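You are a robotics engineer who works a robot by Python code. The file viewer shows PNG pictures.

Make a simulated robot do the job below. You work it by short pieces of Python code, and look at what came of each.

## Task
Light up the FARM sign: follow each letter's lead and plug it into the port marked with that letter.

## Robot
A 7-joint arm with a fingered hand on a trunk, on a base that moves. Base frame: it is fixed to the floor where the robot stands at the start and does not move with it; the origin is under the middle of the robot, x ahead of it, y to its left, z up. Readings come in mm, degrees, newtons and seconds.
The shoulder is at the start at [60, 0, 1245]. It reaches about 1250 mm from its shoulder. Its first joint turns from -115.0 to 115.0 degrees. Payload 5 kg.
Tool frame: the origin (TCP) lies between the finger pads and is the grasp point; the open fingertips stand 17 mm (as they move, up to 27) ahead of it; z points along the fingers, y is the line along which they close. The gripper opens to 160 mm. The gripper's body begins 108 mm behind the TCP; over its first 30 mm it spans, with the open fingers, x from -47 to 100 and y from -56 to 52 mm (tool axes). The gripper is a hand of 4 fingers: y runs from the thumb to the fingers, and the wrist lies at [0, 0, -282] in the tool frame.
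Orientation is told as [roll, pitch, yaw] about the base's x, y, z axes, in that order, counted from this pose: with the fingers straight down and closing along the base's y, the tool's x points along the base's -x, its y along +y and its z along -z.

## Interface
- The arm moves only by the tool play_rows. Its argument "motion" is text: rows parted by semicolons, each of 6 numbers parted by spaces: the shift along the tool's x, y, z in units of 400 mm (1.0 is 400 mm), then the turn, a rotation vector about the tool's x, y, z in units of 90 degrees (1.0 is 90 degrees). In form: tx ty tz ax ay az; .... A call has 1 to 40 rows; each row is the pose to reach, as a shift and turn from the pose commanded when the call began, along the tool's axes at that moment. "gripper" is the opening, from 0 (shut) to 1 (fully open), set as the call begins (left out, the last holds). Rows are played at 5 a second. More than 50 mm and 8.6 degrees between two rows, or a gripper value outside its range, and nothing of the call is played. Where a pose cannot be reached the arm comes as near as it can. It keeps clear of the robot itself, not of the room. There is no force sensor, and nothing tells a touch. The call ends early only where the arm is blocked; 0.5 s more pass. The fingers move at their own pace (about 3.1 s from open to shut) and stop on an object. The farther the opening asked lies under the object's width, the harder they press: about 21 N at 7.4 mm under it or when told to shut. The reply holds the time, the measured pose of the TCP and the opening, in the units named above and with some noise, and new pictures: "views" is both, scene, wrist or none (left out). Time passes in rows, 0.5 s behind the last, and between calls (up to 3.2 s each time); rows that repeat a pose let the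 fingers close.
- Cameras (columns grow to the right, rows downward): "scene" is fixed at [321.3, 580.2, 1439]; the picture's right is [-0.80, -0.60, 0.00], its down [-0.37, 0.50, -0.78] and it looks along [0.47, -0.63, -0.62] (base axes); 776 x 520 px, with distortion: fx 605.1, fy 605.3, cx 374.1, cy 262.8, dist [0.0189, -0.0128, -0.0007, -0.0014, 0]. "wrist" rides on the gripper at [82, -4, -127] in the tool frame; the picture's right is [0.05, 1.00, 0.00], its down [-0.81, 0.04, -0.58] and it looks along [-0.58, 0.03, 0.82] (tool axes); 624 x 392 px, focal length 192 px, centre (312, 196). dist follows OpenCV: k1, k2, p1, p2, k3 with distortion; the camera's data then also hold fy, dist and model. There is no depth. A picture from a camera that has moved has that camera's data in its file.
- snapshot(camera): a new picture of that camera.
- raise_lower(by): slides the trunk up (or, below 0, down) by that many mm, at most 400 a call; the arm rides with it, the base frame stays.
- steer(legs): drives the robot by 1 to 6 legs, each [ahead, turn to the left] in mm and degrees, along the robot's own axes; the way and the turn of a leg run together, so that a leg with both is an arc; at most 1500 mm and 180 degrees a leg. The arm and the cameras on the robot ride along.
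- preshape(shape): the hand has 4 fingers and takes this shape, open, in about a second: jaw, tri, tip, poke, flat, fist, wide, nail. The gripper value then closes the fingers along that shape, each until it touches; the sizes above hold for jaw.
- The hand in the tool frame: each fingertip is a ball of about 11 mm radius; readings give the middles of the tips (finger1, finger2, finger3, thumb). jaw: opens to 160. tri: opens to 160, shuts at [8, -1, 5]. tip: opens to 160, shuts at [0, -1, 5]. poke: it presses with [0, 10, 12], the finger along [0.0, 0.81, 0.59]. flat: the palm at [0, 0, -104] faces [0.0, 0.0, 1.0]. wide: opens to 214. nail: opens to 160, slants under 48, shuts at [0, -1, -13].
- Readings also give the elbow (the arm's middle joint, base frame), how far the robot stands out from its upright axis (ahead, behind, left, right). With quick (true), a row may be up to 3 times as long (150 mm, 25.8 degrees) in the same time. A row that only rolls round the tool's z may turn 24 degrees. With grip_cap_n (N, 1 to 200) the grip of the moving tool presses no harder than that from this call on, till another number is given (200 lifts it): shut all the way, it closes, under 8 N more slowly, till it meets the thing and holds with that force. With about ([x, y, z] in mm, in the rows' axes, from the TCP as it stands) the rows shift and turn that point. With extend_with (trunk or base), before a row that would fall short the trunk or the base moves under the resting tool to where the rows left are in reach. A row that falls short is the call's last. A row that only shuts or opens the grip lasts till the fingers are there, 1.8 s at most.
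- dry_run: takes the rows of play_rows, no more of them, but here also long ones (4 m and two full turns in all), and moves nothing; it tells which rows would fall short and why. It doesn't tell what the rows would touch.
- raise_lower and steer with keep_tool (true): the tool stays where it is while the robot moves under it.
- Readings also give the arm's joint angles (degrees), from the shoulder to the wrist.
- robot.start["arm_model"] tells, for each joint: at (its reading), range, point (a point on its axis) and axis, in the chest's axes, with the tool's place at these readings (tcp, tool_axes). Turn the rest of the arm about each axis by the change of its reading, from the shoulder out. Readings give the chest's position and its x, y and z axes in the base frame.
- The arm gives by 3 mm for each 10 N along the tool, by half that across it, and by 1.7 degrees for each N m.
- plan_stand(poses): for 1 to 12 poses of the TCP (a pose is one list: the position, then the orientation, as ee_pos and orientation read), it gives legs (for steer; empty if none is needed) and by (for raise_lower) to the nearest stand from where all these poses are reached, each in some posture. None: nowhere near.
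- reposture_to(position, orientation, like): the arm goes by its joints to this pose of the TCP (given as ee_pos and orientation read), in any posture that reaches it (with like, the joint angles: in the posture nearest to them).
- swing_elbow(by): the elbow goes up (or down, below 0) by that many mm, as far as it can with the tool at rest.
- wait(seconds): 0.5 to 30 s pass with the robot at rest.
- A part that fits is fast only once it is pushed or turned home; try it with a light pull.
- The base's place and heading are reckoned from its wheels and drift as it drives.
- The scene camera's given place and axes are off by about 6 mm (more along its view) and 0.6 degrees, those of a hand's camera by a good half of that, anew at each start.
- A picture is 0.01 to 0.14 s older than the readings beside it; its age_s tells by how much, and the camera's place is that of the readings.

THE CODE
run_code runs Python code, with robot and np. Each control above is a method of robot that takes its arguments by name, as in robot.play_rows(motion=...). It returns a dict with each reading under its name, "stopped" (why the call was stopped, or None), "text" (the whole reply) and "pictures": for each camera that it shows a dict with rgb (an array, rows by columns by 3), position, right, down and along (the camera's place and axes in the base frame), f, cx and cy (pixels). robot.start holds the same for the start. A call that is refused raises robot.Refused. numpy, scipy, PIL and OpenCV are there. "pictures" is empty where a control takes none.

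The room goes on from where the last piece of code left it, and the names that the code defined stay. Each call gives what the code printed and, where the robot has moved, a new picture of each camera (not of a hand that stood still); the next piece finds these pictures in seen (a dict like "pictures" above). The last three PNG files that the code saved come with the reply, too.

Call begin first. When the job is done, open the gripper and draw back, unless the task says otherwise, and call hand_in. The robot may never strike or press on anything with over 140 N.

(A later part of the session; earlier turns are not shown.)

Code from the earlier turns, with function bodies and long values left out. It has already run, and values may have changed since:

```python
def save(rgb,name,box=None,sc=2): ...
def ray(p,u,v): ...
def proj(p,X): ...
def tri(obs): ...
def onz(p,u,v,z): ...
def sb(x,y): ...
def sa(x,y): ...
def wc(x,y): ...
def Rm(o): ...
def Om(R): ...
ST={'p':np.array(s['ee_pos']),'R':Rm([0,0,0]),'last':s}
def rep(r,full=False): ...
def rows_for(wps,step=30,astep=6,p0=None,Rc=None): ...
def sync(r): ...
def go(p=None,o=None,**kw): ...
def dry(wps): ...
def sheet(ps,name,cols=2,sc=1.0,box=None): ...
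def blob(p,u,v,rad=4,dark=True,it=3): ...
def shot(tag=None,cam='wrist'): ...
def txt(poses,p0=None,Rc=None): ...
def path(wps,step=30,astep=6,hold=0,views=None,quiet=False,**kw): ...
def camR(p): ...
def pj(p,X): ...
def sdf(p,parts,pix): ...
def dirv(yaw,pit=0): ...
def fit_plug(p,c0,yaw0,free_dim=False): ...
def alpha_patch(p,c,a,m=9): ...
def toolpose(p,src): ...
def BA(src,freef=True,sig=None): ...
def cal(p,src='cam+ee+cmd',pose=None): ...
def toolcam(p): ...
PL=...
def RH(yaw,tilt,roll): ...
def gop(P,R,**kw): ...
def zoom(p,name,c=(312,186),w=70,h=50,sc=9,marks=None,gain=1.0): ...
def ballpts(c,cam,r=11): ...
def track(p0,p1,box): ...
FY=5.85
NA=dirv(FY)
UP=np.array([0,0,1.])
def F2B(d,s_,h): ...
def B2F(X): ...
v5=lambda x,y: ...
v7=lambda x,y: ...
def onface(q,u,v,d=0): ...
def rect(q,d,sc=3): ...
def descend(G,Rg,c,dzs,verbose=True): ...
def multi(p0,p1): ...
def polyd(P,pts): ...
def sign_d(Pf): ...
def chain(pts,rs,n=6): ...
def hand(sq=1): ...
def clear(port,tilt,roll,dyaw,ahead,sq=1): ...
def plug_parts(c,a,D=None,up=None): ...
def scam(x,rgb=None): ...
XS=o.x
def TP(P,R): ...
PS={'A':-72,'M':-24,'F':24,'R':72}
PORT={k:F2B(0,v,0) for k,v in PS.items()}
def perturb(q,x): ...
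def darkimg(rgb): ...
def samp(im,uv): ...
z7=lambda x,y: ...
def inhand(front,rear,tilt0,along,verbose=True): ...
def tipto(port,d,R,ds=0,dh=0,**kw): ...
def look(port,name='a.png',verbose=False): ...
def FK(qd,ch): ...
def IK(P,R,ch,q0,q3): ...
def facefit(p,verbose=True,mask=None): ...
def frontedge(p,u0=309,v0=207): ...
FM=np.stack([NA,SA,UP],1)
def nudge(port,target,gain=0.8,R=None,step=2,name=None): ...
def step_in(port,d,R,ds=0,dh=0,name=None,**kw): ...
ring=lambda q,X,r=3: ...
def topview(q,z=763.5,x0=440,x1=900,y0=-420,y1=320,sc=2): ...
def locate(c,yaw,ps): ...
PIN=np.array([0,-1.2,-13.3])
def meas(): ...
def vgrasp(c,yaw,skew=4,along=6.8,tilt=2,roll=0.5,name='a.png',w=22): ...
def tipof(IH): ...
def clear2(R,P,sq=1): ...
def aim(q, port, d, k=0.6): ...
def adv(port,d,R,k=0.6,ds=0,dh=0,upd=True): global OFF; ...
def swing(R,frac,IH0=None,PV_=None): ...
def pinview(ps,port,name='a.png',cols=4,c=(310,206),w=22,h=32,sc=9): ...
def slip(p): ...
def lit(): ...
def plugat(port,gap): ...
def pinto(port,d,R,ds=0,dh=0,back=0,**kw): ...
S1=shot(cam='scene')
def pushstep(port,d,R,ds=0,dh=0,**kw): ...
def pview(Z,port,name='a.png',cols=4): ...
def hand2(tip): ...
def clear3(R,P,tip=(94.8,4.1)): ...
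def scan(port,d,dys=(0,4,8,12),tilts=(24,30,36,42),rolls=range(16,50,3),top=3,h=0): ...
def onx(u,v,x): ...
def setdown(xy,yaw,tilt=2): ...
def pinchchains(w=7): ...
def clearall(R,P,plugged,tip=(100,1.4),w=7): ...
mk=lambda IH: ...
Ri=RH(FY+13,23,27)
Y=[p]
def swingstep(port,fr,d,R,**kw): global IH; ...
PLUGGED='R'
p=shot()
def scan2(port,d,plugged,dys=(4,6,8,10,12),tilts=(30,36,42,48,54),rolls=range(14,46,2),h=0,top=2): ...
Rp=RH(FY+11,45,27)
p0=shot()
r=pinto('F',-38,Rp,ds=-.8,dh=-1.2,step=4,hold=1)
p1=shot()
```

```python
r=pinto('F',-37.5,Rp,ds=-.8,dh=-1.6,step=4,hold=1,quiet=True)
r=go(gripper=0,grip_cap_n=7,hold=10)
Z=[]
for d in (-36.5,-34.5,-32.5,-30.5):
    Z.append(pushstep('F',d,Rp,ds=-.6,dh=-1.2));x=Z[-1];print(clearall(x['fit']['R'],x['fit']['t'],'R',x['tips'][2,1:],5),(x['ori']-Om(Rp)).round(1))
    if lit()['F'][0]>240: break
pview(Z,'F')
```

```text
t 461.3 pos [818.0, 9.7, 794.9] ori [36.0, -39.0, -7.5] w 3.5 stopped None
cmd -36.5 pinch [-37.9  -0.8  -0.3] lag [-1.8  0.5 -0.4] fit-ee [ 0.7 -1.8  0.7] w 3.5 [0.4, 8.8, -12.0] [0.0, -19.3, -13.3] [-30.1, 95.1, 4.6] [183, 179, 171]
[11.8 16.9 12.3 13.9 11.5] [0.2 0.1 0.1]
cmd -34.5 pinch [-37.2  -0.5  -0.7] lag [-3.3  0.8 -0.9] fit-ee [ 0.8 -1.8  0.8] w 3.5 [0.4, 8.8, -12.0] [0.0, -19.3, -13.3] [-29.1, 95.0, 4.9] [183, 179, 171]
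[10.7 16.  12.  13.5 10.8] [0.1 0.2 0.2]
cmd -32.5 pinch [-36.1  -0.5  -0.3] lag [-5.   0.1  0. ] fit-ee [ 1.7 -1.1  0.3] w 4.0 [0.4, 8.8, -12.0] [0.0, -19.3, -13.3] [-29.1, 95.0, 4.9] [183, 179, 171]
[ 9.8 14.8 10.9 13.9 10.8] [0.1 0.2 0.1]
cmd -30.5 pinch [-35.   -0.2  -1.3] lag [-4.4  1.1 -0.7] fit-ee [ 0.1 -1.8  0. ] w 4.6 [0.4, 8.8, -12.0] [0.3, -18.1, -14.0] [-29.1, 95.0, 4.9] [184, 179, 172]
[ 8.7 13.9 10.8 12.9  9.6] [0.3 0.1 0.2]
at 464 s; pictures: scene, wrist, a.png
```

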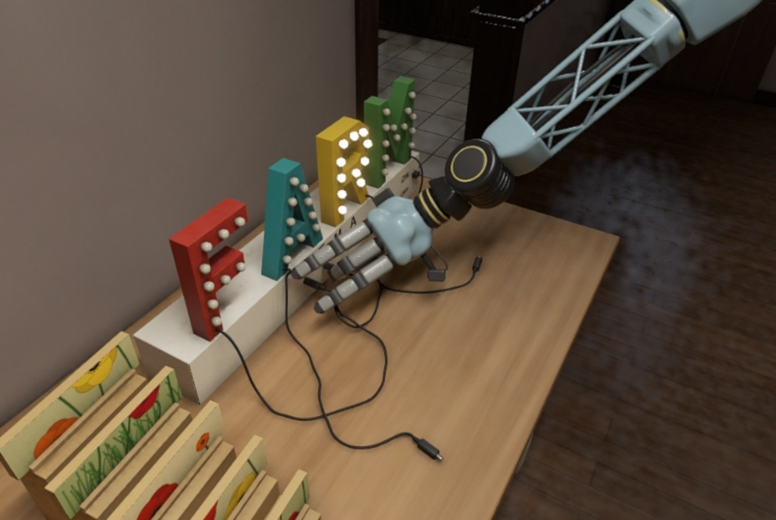

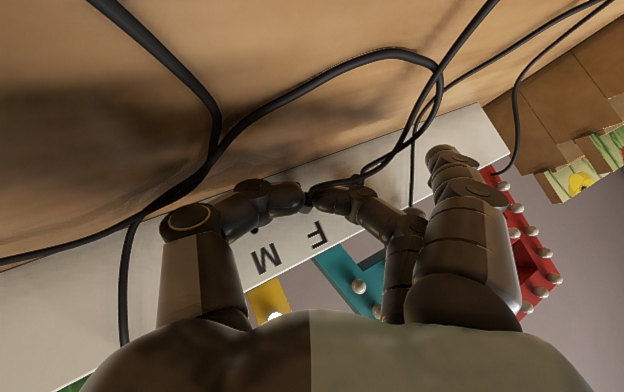

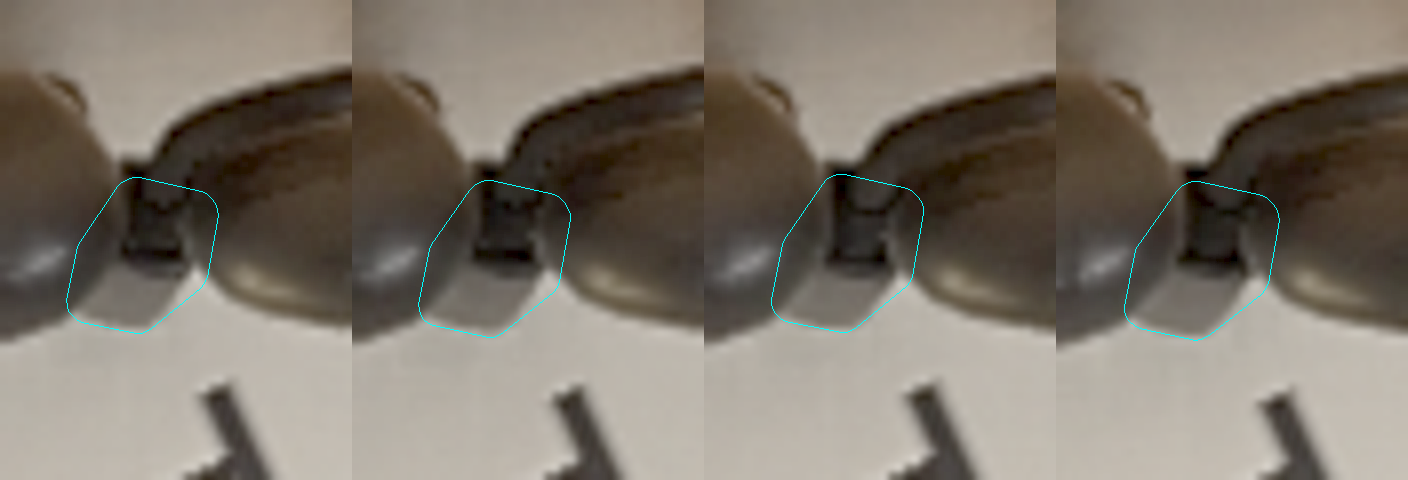

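```python
for d in (-30.5,-29,-27.5):
    Z.append(pushstep('F',d,Rp,ds=.6,dh=0));x=Z[-1];print(clearall(x['fit']['R'],x['fit']['t'],'R',x['tips'][2,1:],5),(x['ori']-Om(Rp)).round(1))
    if lit()['F'][0]>240: break
pview(Z[-4:],'F')
```

```text
cmd -30.5 pinch [-34.9  -0.2  -0.2] lag [-5.1 -0.4 -1.8] fit-ee [ 1.  -1.5  1. ] w 4.2 [0.4, 8.8, -12.0] [0.2, -18.9, -13.7] [-29.1, 95.0, 4.9] [183, 179, 171]
[ 8.8 13.6 10.  14.  10.2] [ 0.  -0.   0.1]
cmd -29 pinch [-33.9   0.2  -0.1] lag [-6.7  0.4 -1. ] fit-ee [ 2.  -1.9  0.3] w 4.2 [0.4, 8.8, -12.0] [0.2, -18.9, -13.7] [-29.1, 95.0, 4.9] [183, 179, 171]
[ 8.4 13.1  9.5 14.1  9.8] [ 0.1 -0.1  0.5]
cmd -27.5 pinch [-32.8   0.2  -0.2] lag [-7.  -1.2 -1. ] fit-ee [ 2.  -0.3  0.2] w 4.2 [0.4, 8.8, -12.0] [0.2, -18.9, -13.7] [-30.0, 95.1, 3.7] [253, 252, 252]
[ 8.7 13.1  9.1 14.1  9.5] [ 0.  -0.1  0.8]
at 465 s; pictures: scene, wrist, a.png
```

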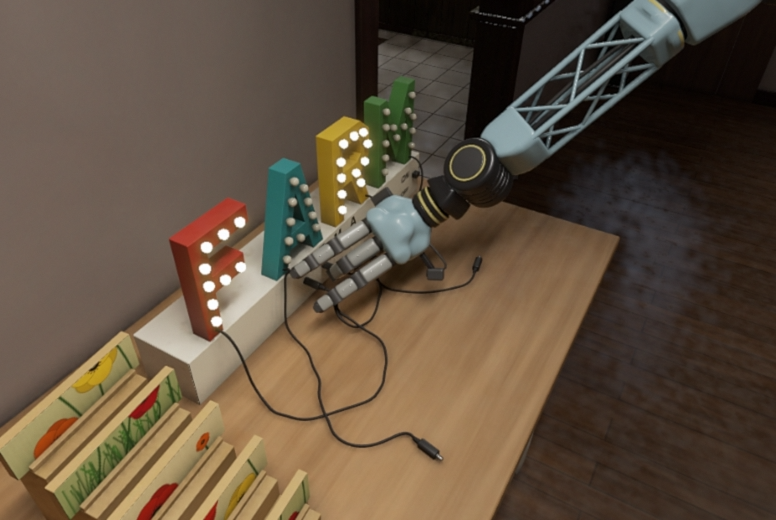

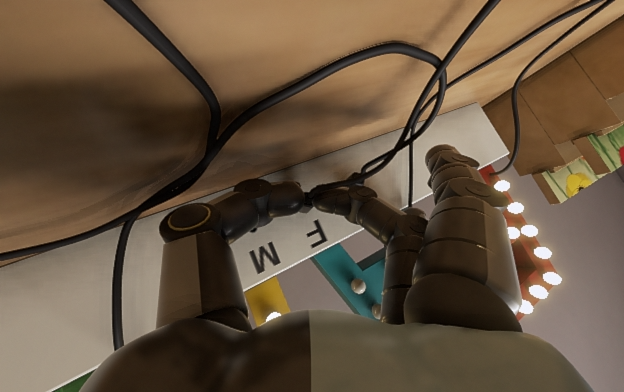

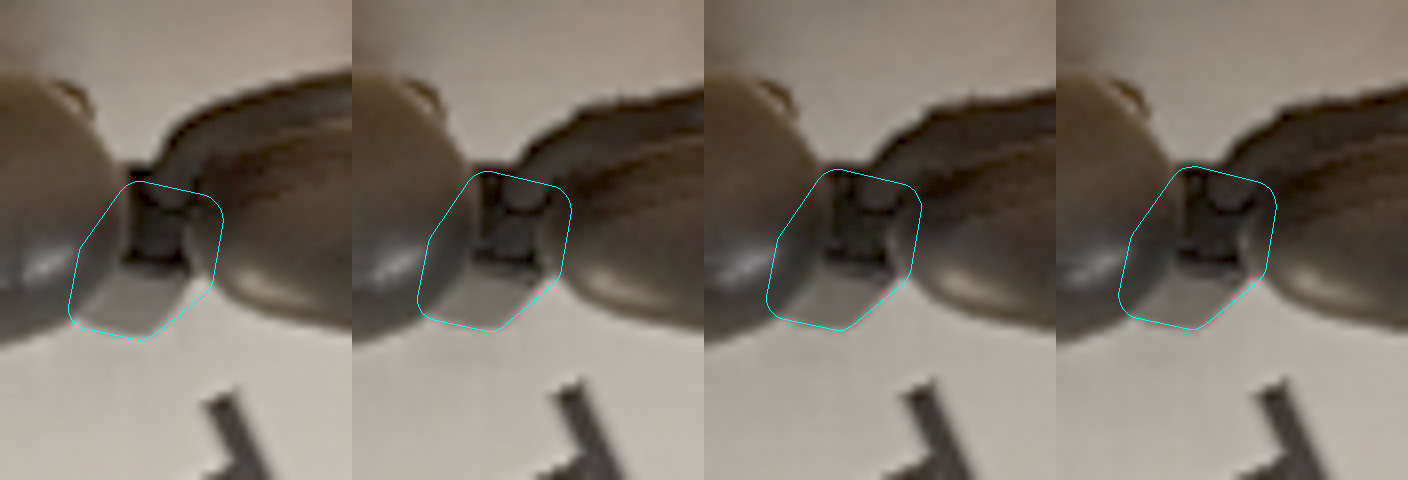

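```python
Z=[Z[-1]]
for d in (-26.3,-30,-33,-35):
    Z.append(pushstep('F',d,Rp,ds=.4,dh=-.2))
r=pinto('F',-32,Rp,ds=.4,dh=-.2,step=2,hold=1,quiet=True)
r=go(gripper=26/160,hold=5);p=shot();p['fit']=facefit(p);Z.append(p)
pview(Z,'F',cols=3);print(lit())
S2=shot(cam='scene');print(track(S1,S2,(135,330,200,400)))
```

```text
cmd -26.3 pinch [-31.3   0.2  -0.3] lag [-6.7 -0.8 -1.5] fit-ee [ 1.9 -0.5  0.8] w 4.2 [0.4, 8.8, -12.0] [0.2, -18.9, -13.7] [-29.8, 95.9, 4.8] [253, 252, 252]
cmd -30 pinch [-32.3   0.5   0.1] lag [-3.3 -0.5 -1.2] fit-ee [ 1.2 -0.5  0.9] w 3.8 [0.4, 8.8, -12.0] [0.2, -18.9, -13.7] [-29.8, 95.9, 4.8] [252, 253, 251]
cmd -33 pinch [-33.6   0.5  -0.1] lag [ 0.5 -0.1 -0.7] fit-ee [-0.8 -0.9  0.2] w 3.0 [0.4, 8.8, -12.0] [0.2, -18.9, -13.7] [-29.9, 95.3, 4.1] [253, 253, 252]
cmd -35 pinch [-34.6   0.5   0.4] lag [ 0.4 -0.9 -0.5] fit-ee [ 0.3 -0.   0.5] w 2.6 [0.4, 8.8, -12.0] [0.2, -18.9, -13.7] [-29.6, 95.0, 5.1] [253, 253, 252]
t 470.6 pos [823.3, 12.5, 795.2] ori [35.9, -39.0, -7.5] w 26.3 stopped None
facefit [ 0.2  -0.97  0.36 -0.01 -0.   -0.01] n 2699 rms 0.034
{'F': [253, 252, 252], 'A': [168, 153], 'R': [251, 251, 251], 'M': [133, 124]}
[0.02 0.02]
at 471 s; pictures: scene, wrist, a.png
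```

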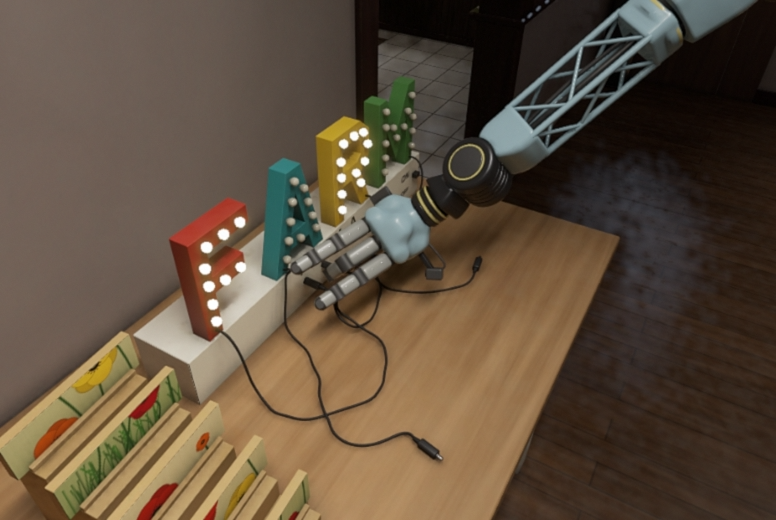

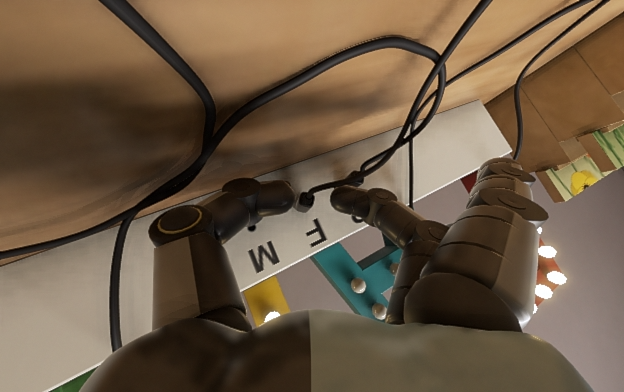

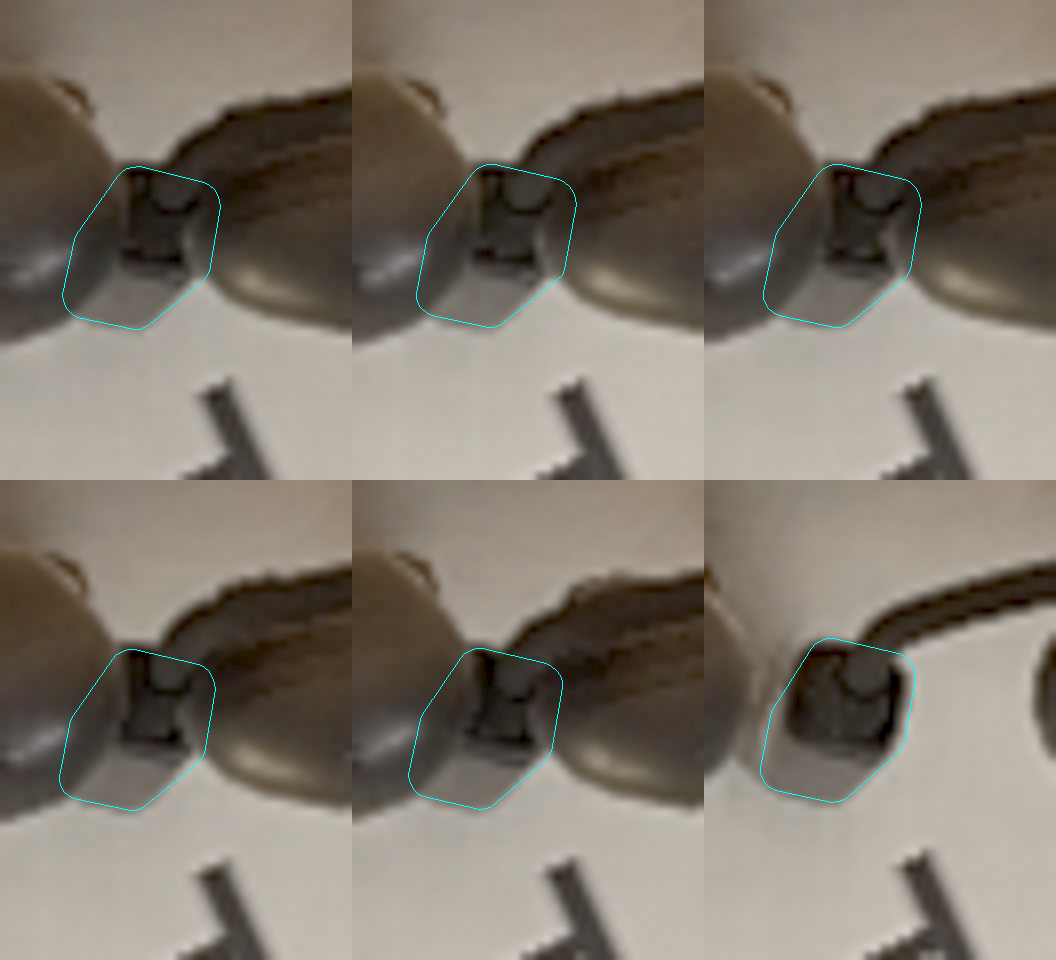

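```python
def withdraw(R):
    r=go(ST['p']-12*R[:,2],R,step=5,gripper=34/160,quiet=True)
    r=go(ST['p']-15*NA+30*UP,R,step=8,quiet=True)
    r=go(ST['p']-40*NA+60*UP,RH(FY,15,10),step=20,astep=6)
withdraw(Rp)
r=go([660,-90,930],RH(0,-25,0),step=35,astep=7,hold=2,gripper=.9);pa=shot();ps=shot(cam='scene')
save(topview(cal(pa)),'a.png',sc=1);save(topview(scam(XS,ps['rgb'])),'b.png',sc=1);print(lit())
```

```text
t 475.0 pos [761.0, 0.1, 892.8] ori [10.5, -14.8, 3.2] w 31.9 stopped None
t 477.0 pos [659.4, -89.9, 930.5] ori [0.0, 25.1, 0.0] w 139.5 stopped None
{'F': [253, 252, 252], 'A': [166, 149], 'R': [252, 252, 251], 'M': [84, 22]}
at 477 s; pictures: scene, wrist, a.png, b.png
```

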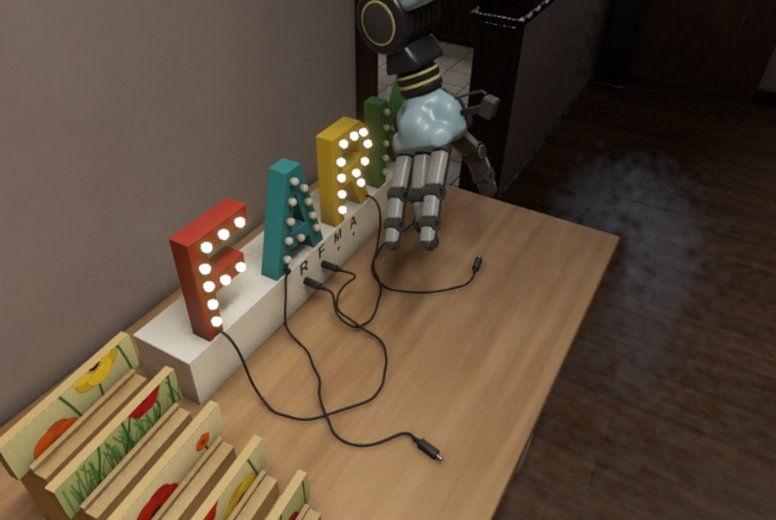

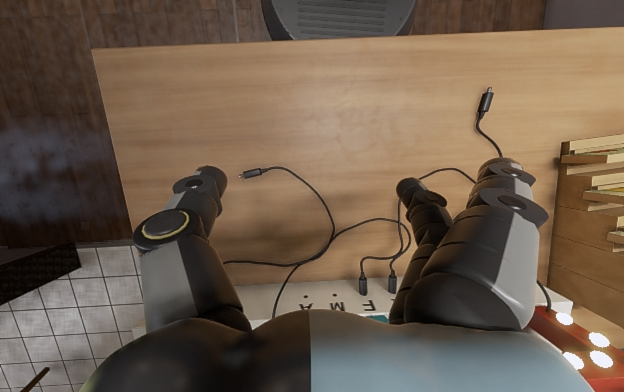

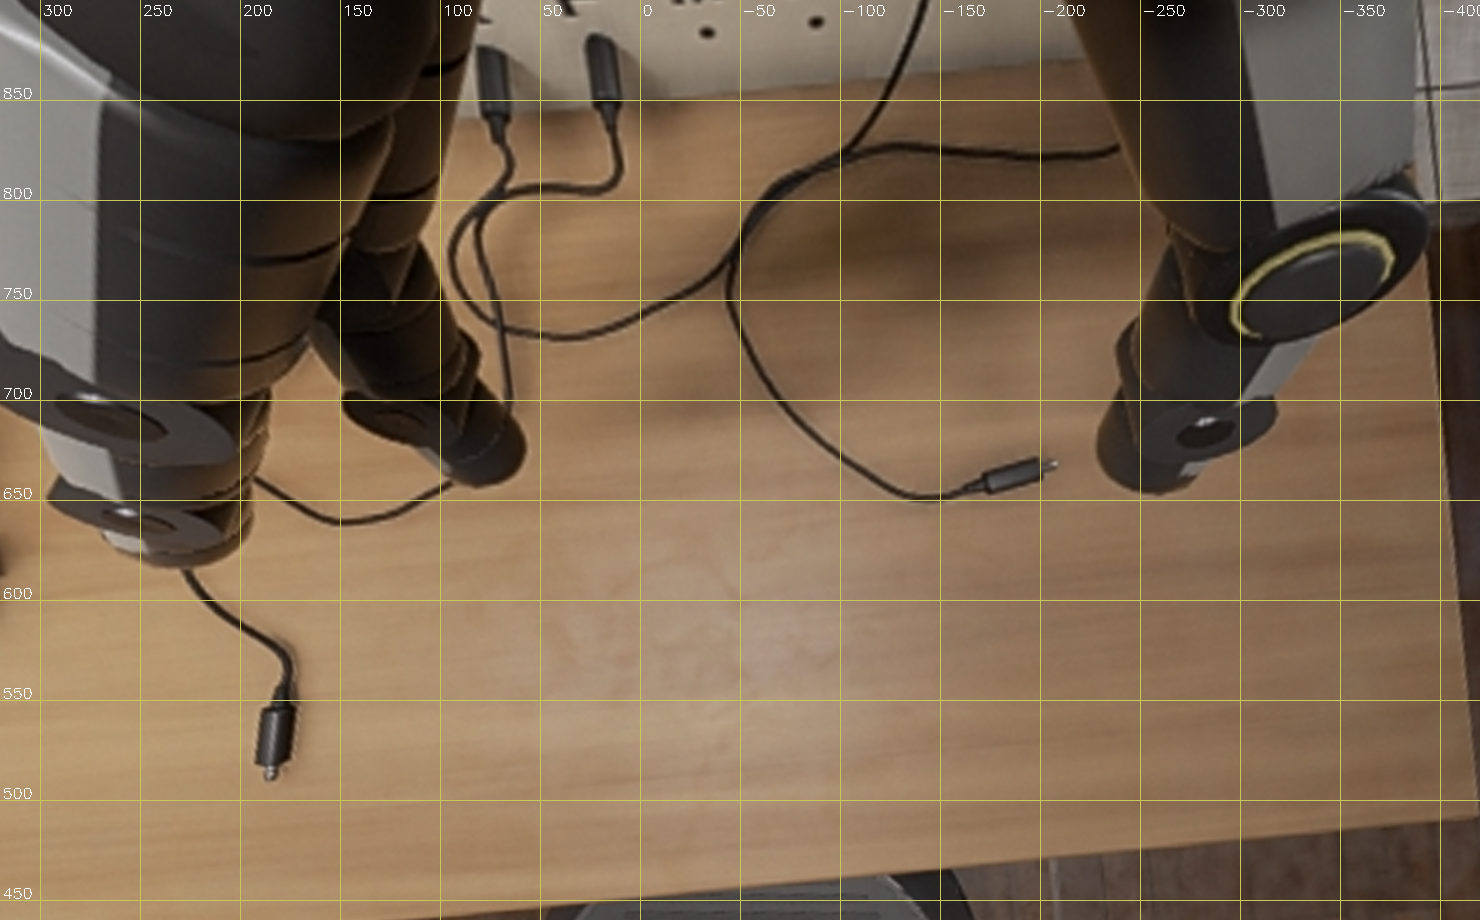

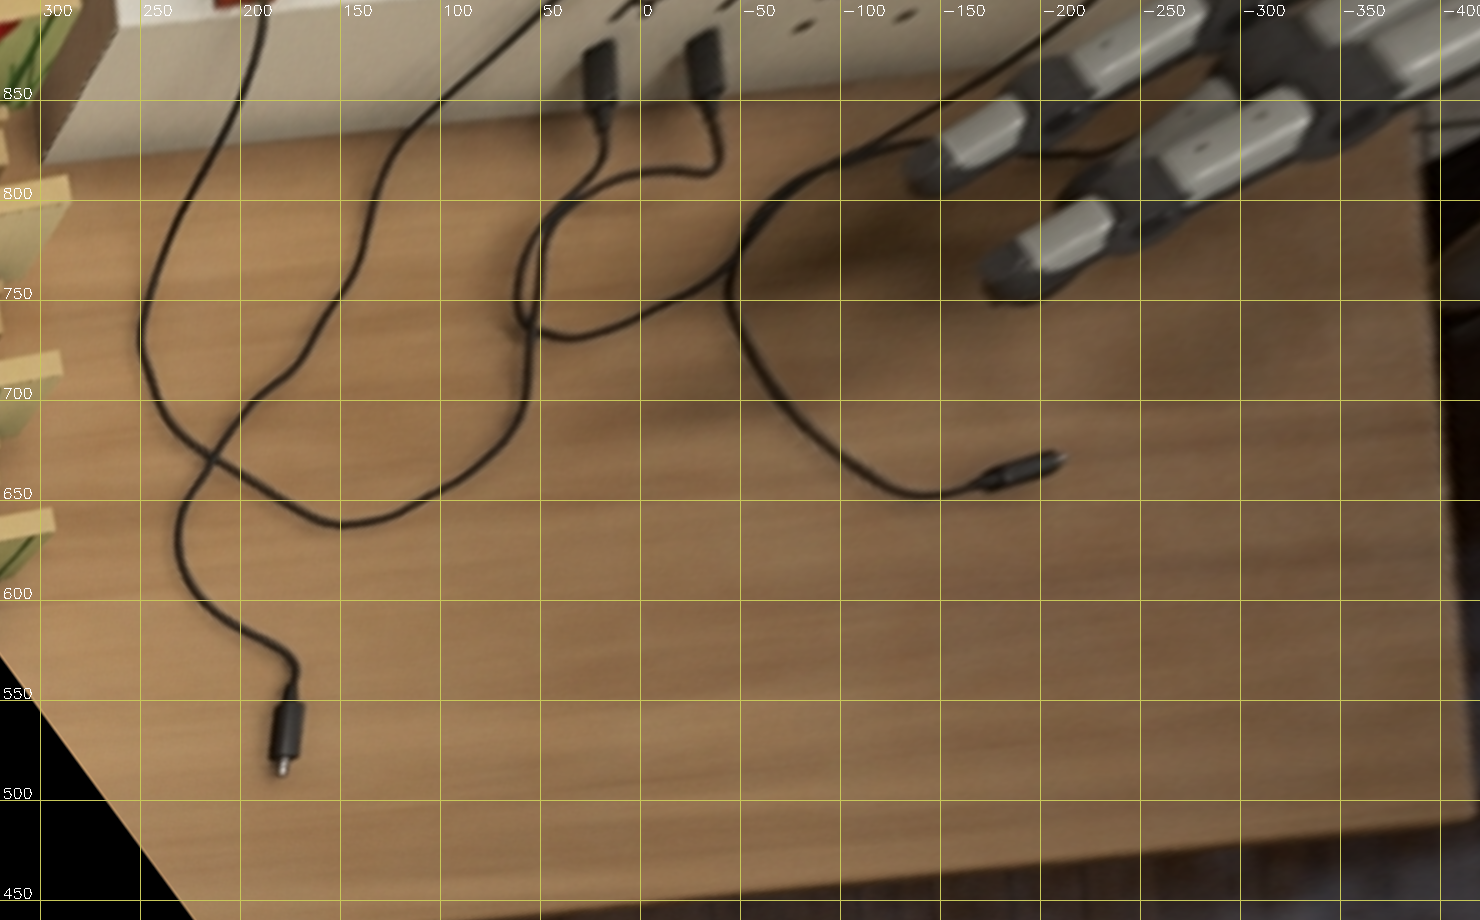

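```python
PL['M']=locate(np.array([663,-186,767.]),-73,[pa,ps]);c,y=PL['M']
r=go([660,-150,880],RH(-40,0,0),step=30,astep=8,gripper=40/160,quiet=True)
r=gop(c+[0,0,50]-6.8*dirv(y),RH(y+5,2,2),step=20,astep=8,hold=2)
p=shot();print(locate(c,y,[p]));zoom(p,'a.png',c=(312,175),w=50,h=35,sc=8,gain=1.6,marks=[pj(cal(p),P) for P in plug_parts(c,dirv(y))[:2]])
```

```text
[ 661.46 -183.51  767.  ] -74.1 0.088
    [ 662.83 -185.75  767.  ] -73.5 0.065
t 480.4 pos [661.2, -176.2, 804.9] ori [2.1, -1.9, -69.0] w 39.7 stopped None
    [ 661.8  -184.04  767.  ] -73.7 0.132
(array([ 661.8 , -184.04,  767.  ]), -73.67730605262906)
at 480 s; pictures: scene, wrist, a.png
```

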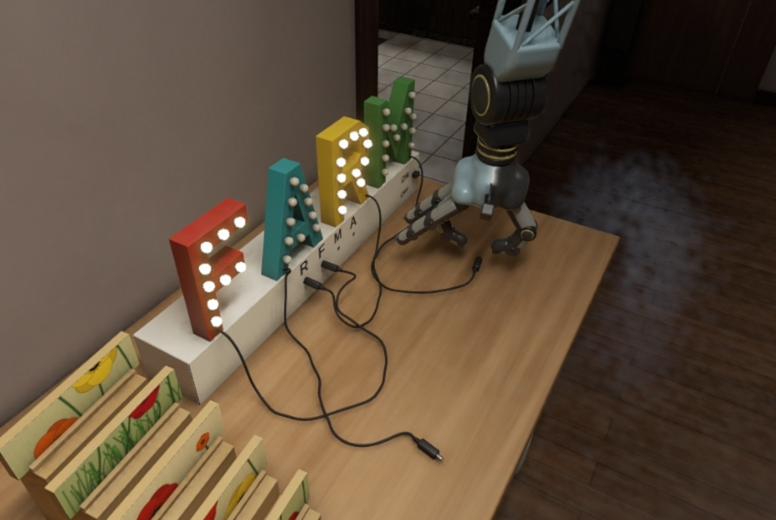

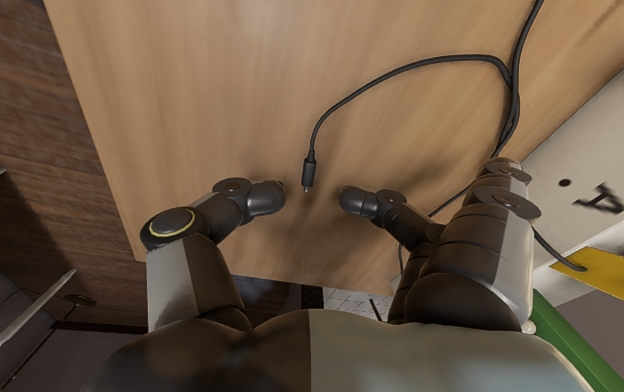

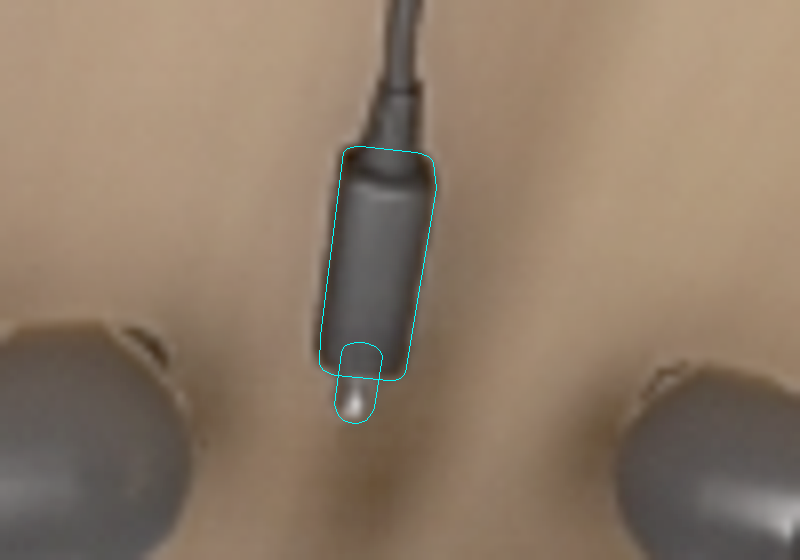

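```python
c=np.array([662,-184.5,767]);y=-73.7
g=vgrasp(c,y,skew=5,roll=.5)
```

```text
refit (array([ 661.31, -184.13,  767.  ]), -73.72953628486495, 0.1848583073268771)
t 484.2 pos [661.3, -179.0, 757.9] ori [0.5, -2.1, -68.9] w 22.6 stopped None
t 486.7 pos [661.7, -177.7, 761.0] ori [1.7, -2.2, -68.8] w 7.7 stopped None
t 489.1 pos [661.8, -177.3, 786.9] ori [4.8, -1.9, -68.8] w 7.7 stopped None
[[30.2, 101.4, 1.4], [0.0, 13.4, -11.7], [-29.7, 110.8, -2.8], [-0.1, -17.8, -13.9]]
at 489 s; pictures: scene, wrist, a.png
```

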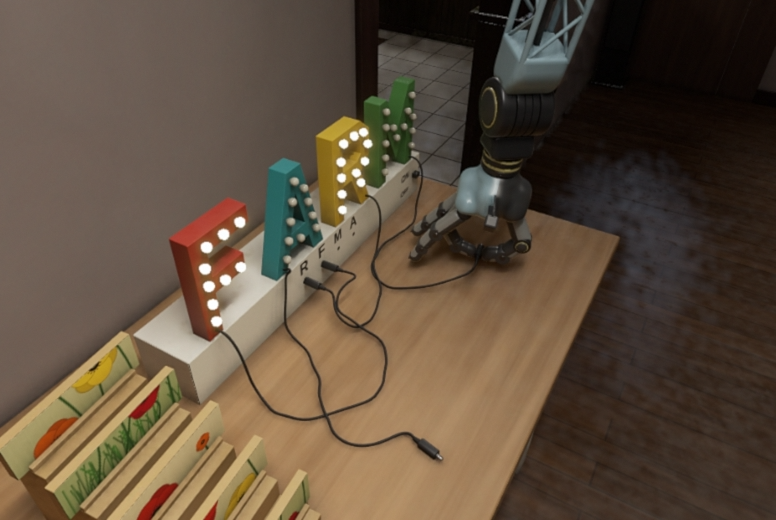

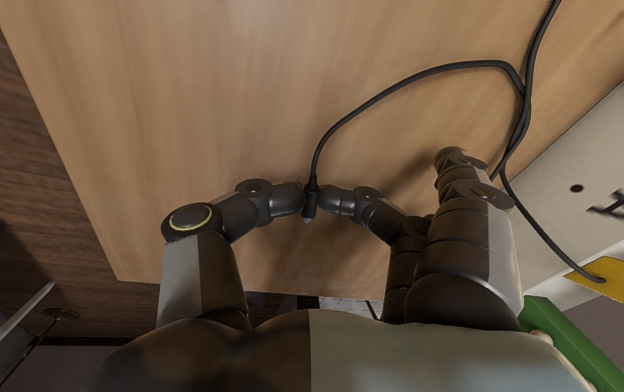

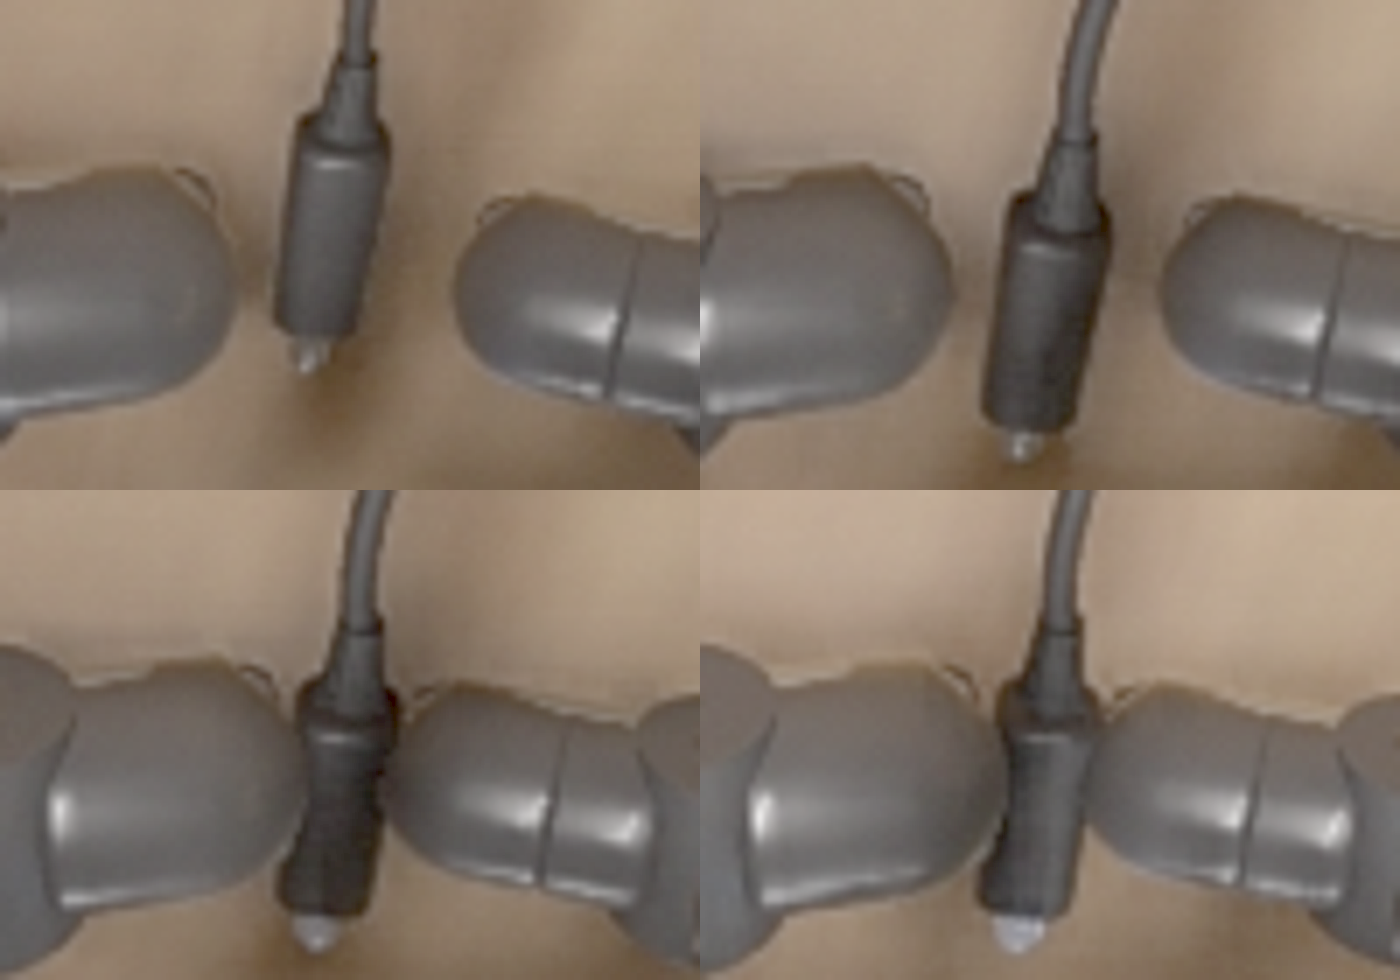

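```python
r=path([TP([665,-178,820],RH(-60,2,6)),TP([685,-165,830],RH(-25,2,8)),TP([720,-120,830],RH(10,2,12)),TP([760,-65,828],RH(18,10,18))],step=12,astep=5,hold=2)
p=shot();ps=shot(cam='scene');save(topview(scam(XS,ps['rgb'])),'b.png',sc=.8)
IH=inhand(z7(323,427),z7(352,245),2,7.5);print(IH[0].round(1),IH[1].round(3))
print(frontedge(g[2],307.6,217.5),frontedge(p,307.6,217.5))
sheet([zoom(x,None,c=(310,202),w=20,h=28,sc=14,gain=1.6,marks=m) for x,m in ((g[2],mk(IH)),(p,None),(p,mk(IH)))],'a.png',cols=3)
```

```text
t 494.4 pos [761.0, -57.4, 816.0] ori [18.1, -9.3, 14.8] w 7.7 stopped None
in hand: lateral -0.3, up -5.4, yaw -4.3, pitch 1.8
[-7.3 -1.5 -7.6] [-1.   -0.07  0.  ]
(217.80680645755243, 21.350567704776978, 97.50442335165343) (217.4734651382833, 34.84836167124225, 117.67858497062805)
at 494 s; pictures: scene, wrist, b.png, a.png
```

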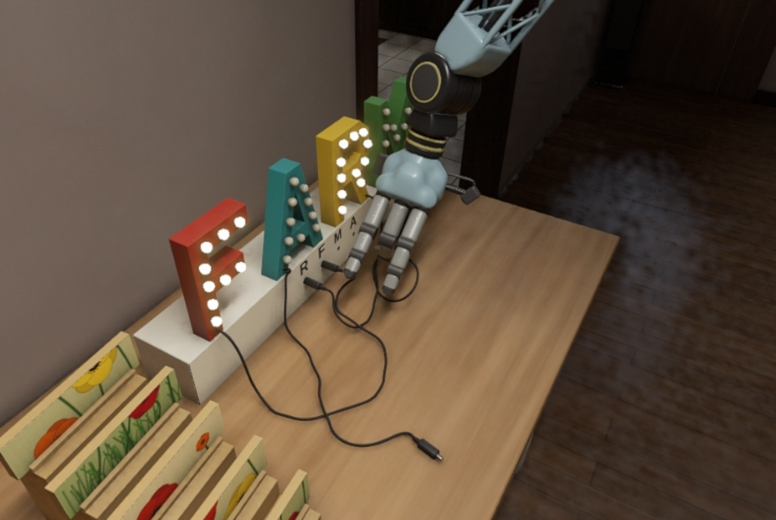

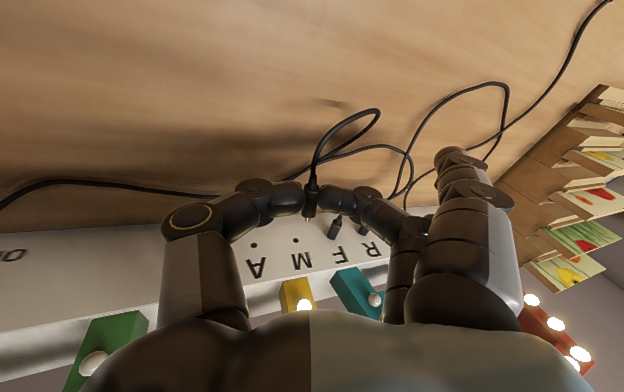

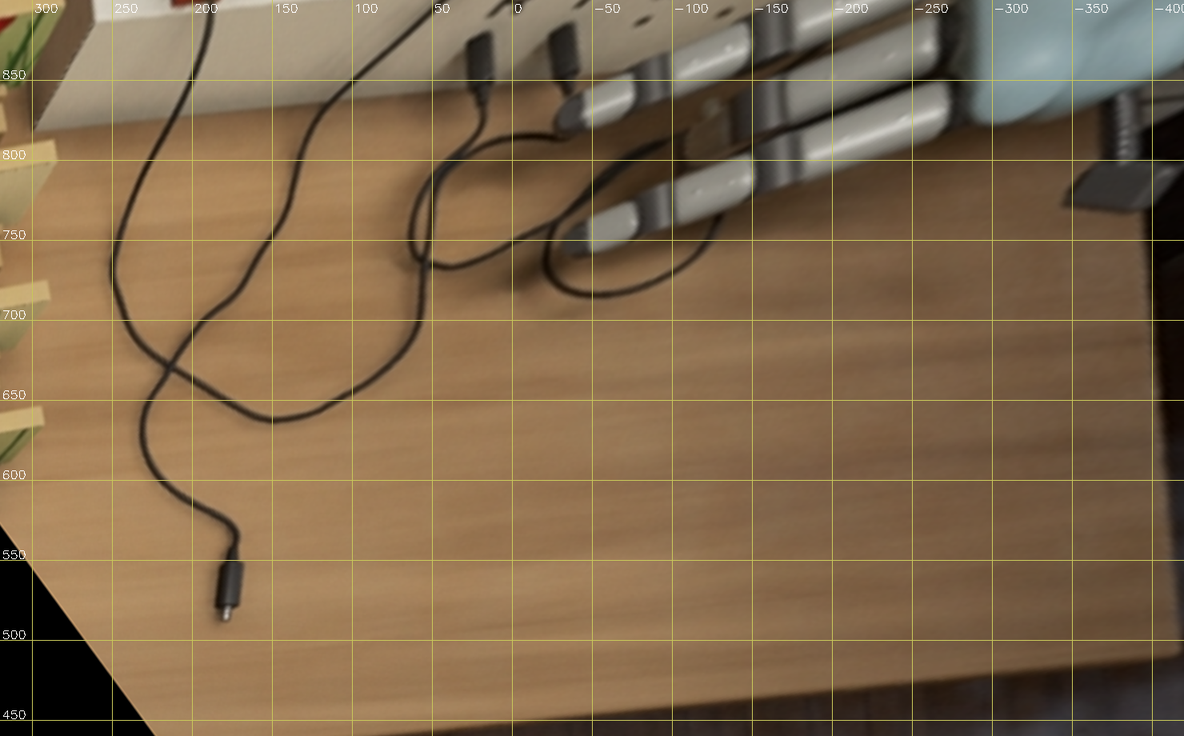

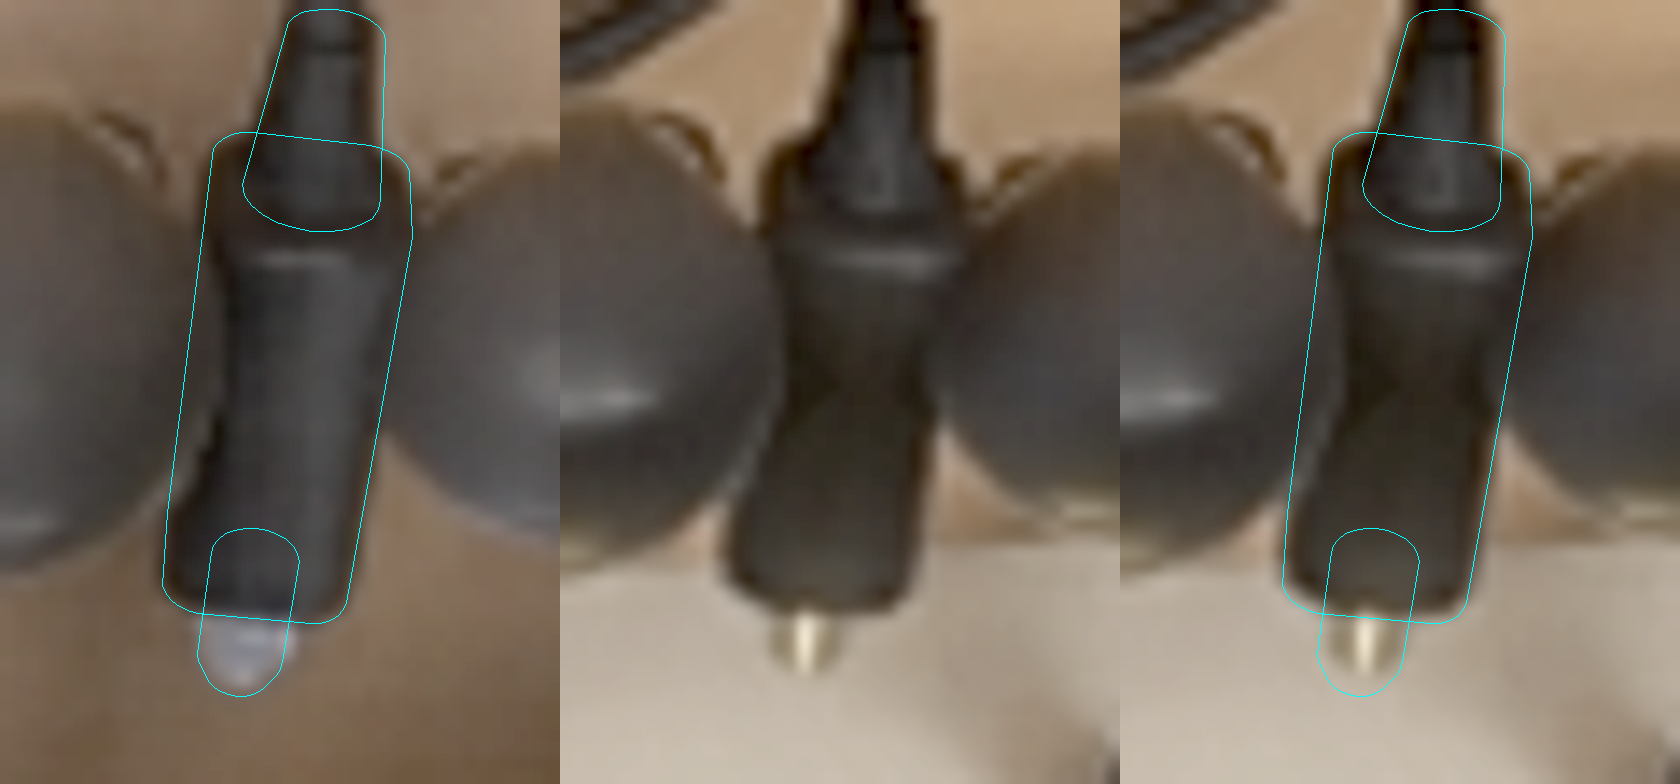

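```python
IH=inhand(z7(324,425),z7(352,245),2,7.5);PLUGGED='RF'
def options(port,dys,trs):
  for dy in dys:
    for t,ro in trs:
        R=RH(FY+dy,t,ro);a=(R@IH[1])@FM
        P0=F2B(1.6,PS[port],0)-R@tipof(IH)
        IH1=swing(R,1,IH,IH[0]-7.5*IH[1]+2*IH[2]);P1=F2B(5,PS[port],0)-R@tipof(IH1)
        print(dy,t,ro,'plug yaw %.0f pitch %.0f'%(np.degrees(np.arctan2(a[1],a[0])),np.degrees(np.arcsin(a[2]))),clearall(R,P0,PLUGGED,(106,0)),clearall(R,P1,PLUGGED,(100,1.5)))
options('M',(12,14,16),((23,26),(23,30),(26,28),(26,32)))
scan2('M',-31,'RF',dys=(6,8,10))
```

```text
in hand: lateral -0.3, up -5.7, yaw -4.0, pitch 1.1
12 23 26 plug yaw -2 pitch 18 [ 4.2 11.4  6.5 11.7  7.8] [ 1.8  8.8 -1.6 20.6 15. ]
12 23 30 plug yaw -3 pitch 17 [ 5.7 10.3  7.9  9.3 10.5] [ 5.3  7.6  2.5 17.6 17.4]
12 26 28 plug yaw -4 pitch 20 [ 4.4 16.2 10.7  9.1  7.6] [ 4.3 12.1  5.  18.9 16. ]
12 26 32 plug yaw -5 pitch 19 [ 7.3 15.1  8.   6.7 10.2] [ 7.3  9.9  2.6 16.  18.4]
14 23 26 plug yaw 0 pitch 18 [ 7.6  8.9  5.3 11.7  8.8] [ 4.7  6.3 -3.6 20.5 15.2]
14 23 30 plug yaw -1 pitch 17 [ 8.   7.5  9.9  9.3 11.4] [ 5.3  4.9  2.8 17.6 17.6]
14 26 28 plug yaw -2 pitch 20 [ 7.6 13.5 11.2  9.1  8.6] [ 5.7 11.2  3.  18.9 16.3]
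14 26 32 plug yaw -3 pitch 19 [ 8.4 12.3 10.   6.7 11.2] [ 5.9  9.9  4.6 16.  18.7]
16 23 26 plug yaw 2 pitch 18 [ 6.2  6.3  4.4 11.7  9.8] [ 3.7  3.8 -4.9 20.5 15.4]
16 23 30 plug yaw 1 pitch 17 [ 6.6  4.8 10.1  9.3 12.4] [ 4.   2.2  2.2 17.6 17.8]
16 26 28 plug yaw -0 pitch 20 [ 6.6 10.9 10.   9.1  9.6] [ 4.3  8.6  1.  18.9 16.5]
16 26 32 plug yaw -1 pitch 19 [ 7.   9.4 11.7  6.7 12.2] [ 4.6  7.   6.7 16.  18.9]
M 6 [(5.5, 42, 32, [5.8, 5.7, 5.5, 8.1, 9.4], 29), (4.8, 48, 32, [8.9, 4.8, 6.7, 7.8, 7.0], 17)]
M 8 [(6.9, 42, 32, [6.9, 8.4, 8.6, 8.1, 10.4], 29), (6.7, 42, 34, [9.2, 6.8, 6.7, 6.7, 11.5], 29)]
M 10 [(8.1, 42, 32, [8.4, 11.2, 10.6, 8.1, 10.6], 29), (7.0, 36, 34, [7.8, 10.6, 8.4, 7.0, 11.8], 40)]
at 494 s; pictures: none, as the robot has not moved
```

```python
Ri=RH(FY+14,25,31);OFF=np.array([.1,-.9,-.7])
r=tipto('M',-45,Ri,dh=22,step=8,astep=4,quiet=True)
r=tipto('M',-22,Ri,dh=7,ds=-2,step=6,hold=2);print(r['fingertips'],r['joint angles'])
p=look('M',None);OFFS=[p['fit']['t']-p['cp']];Y=[p];print(frontedge(p,307.6,217.5))
for d in (-13,-9,-6.5):
    p=adv('M',d,Ri);print(frontedge(p,307.6,217.5))
sheet([zoom(x,None,c=(310,206),w=17,h=28,sc=12,gain=1.5,marks=[ring(x['fit'],PORT['M'])]+mk(IH)[1:2]) for x in Y],'a.png',cols=4)
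```

```text
t 497.5 pos [806.0, -41.3, 794.6] ori [33.7, -21.1, 6.2] w 7.7 stopped None
[[30.2, 101.4, 1.4], [0.0, 13.4, -11.7], [-29.7, 110.8, -2.8], [-0.1, -17.8, -13.9]] [44.6, 82.8, 41.5, 84.7, -7.3, 25.1, -130.4]
tip d,s,h [-22.77  -1.44   6.83] axis yaw -2.6 pitch 18.1 true-cmd [-0.74 -0.38 -0.83] w 7.7
(217.41128791903756, 40.158081322145115, 96.59660357193737)
cmd -13.0 -3.4 2.9: tip d,s,h [-13.55  -4.85   3.06] axis yaw -2.6 pitch 18.1 true-cmd [-1.16 -1.81 -0.6 ] w 7.7
(217.42725850282082, 42.945984994201154, 105.66273933167967)
cmd -9.0 -2.6 2.0: tip d,s,h [-8.11 -3.37  2.69] axis yaw -2.6 pitch 18.1 true-cmd [-0.01 -1.7   0.05] w 7.7
(217.48561143005463, 37.348446054564796, 62.49571026019887)
cmd -6.5 -1.9 1.5: tip d,s,h [-5.76 -2.47  1.9 ] axis yaw -2.6 pitch 18.2 true-cmd [ 0.16 -1.72 -0.01] w 7.7
(217.49168836268476, 32.251861180777375, 49.13612117526713)
at 500 s; pictures: scene, wrist, a.png
```

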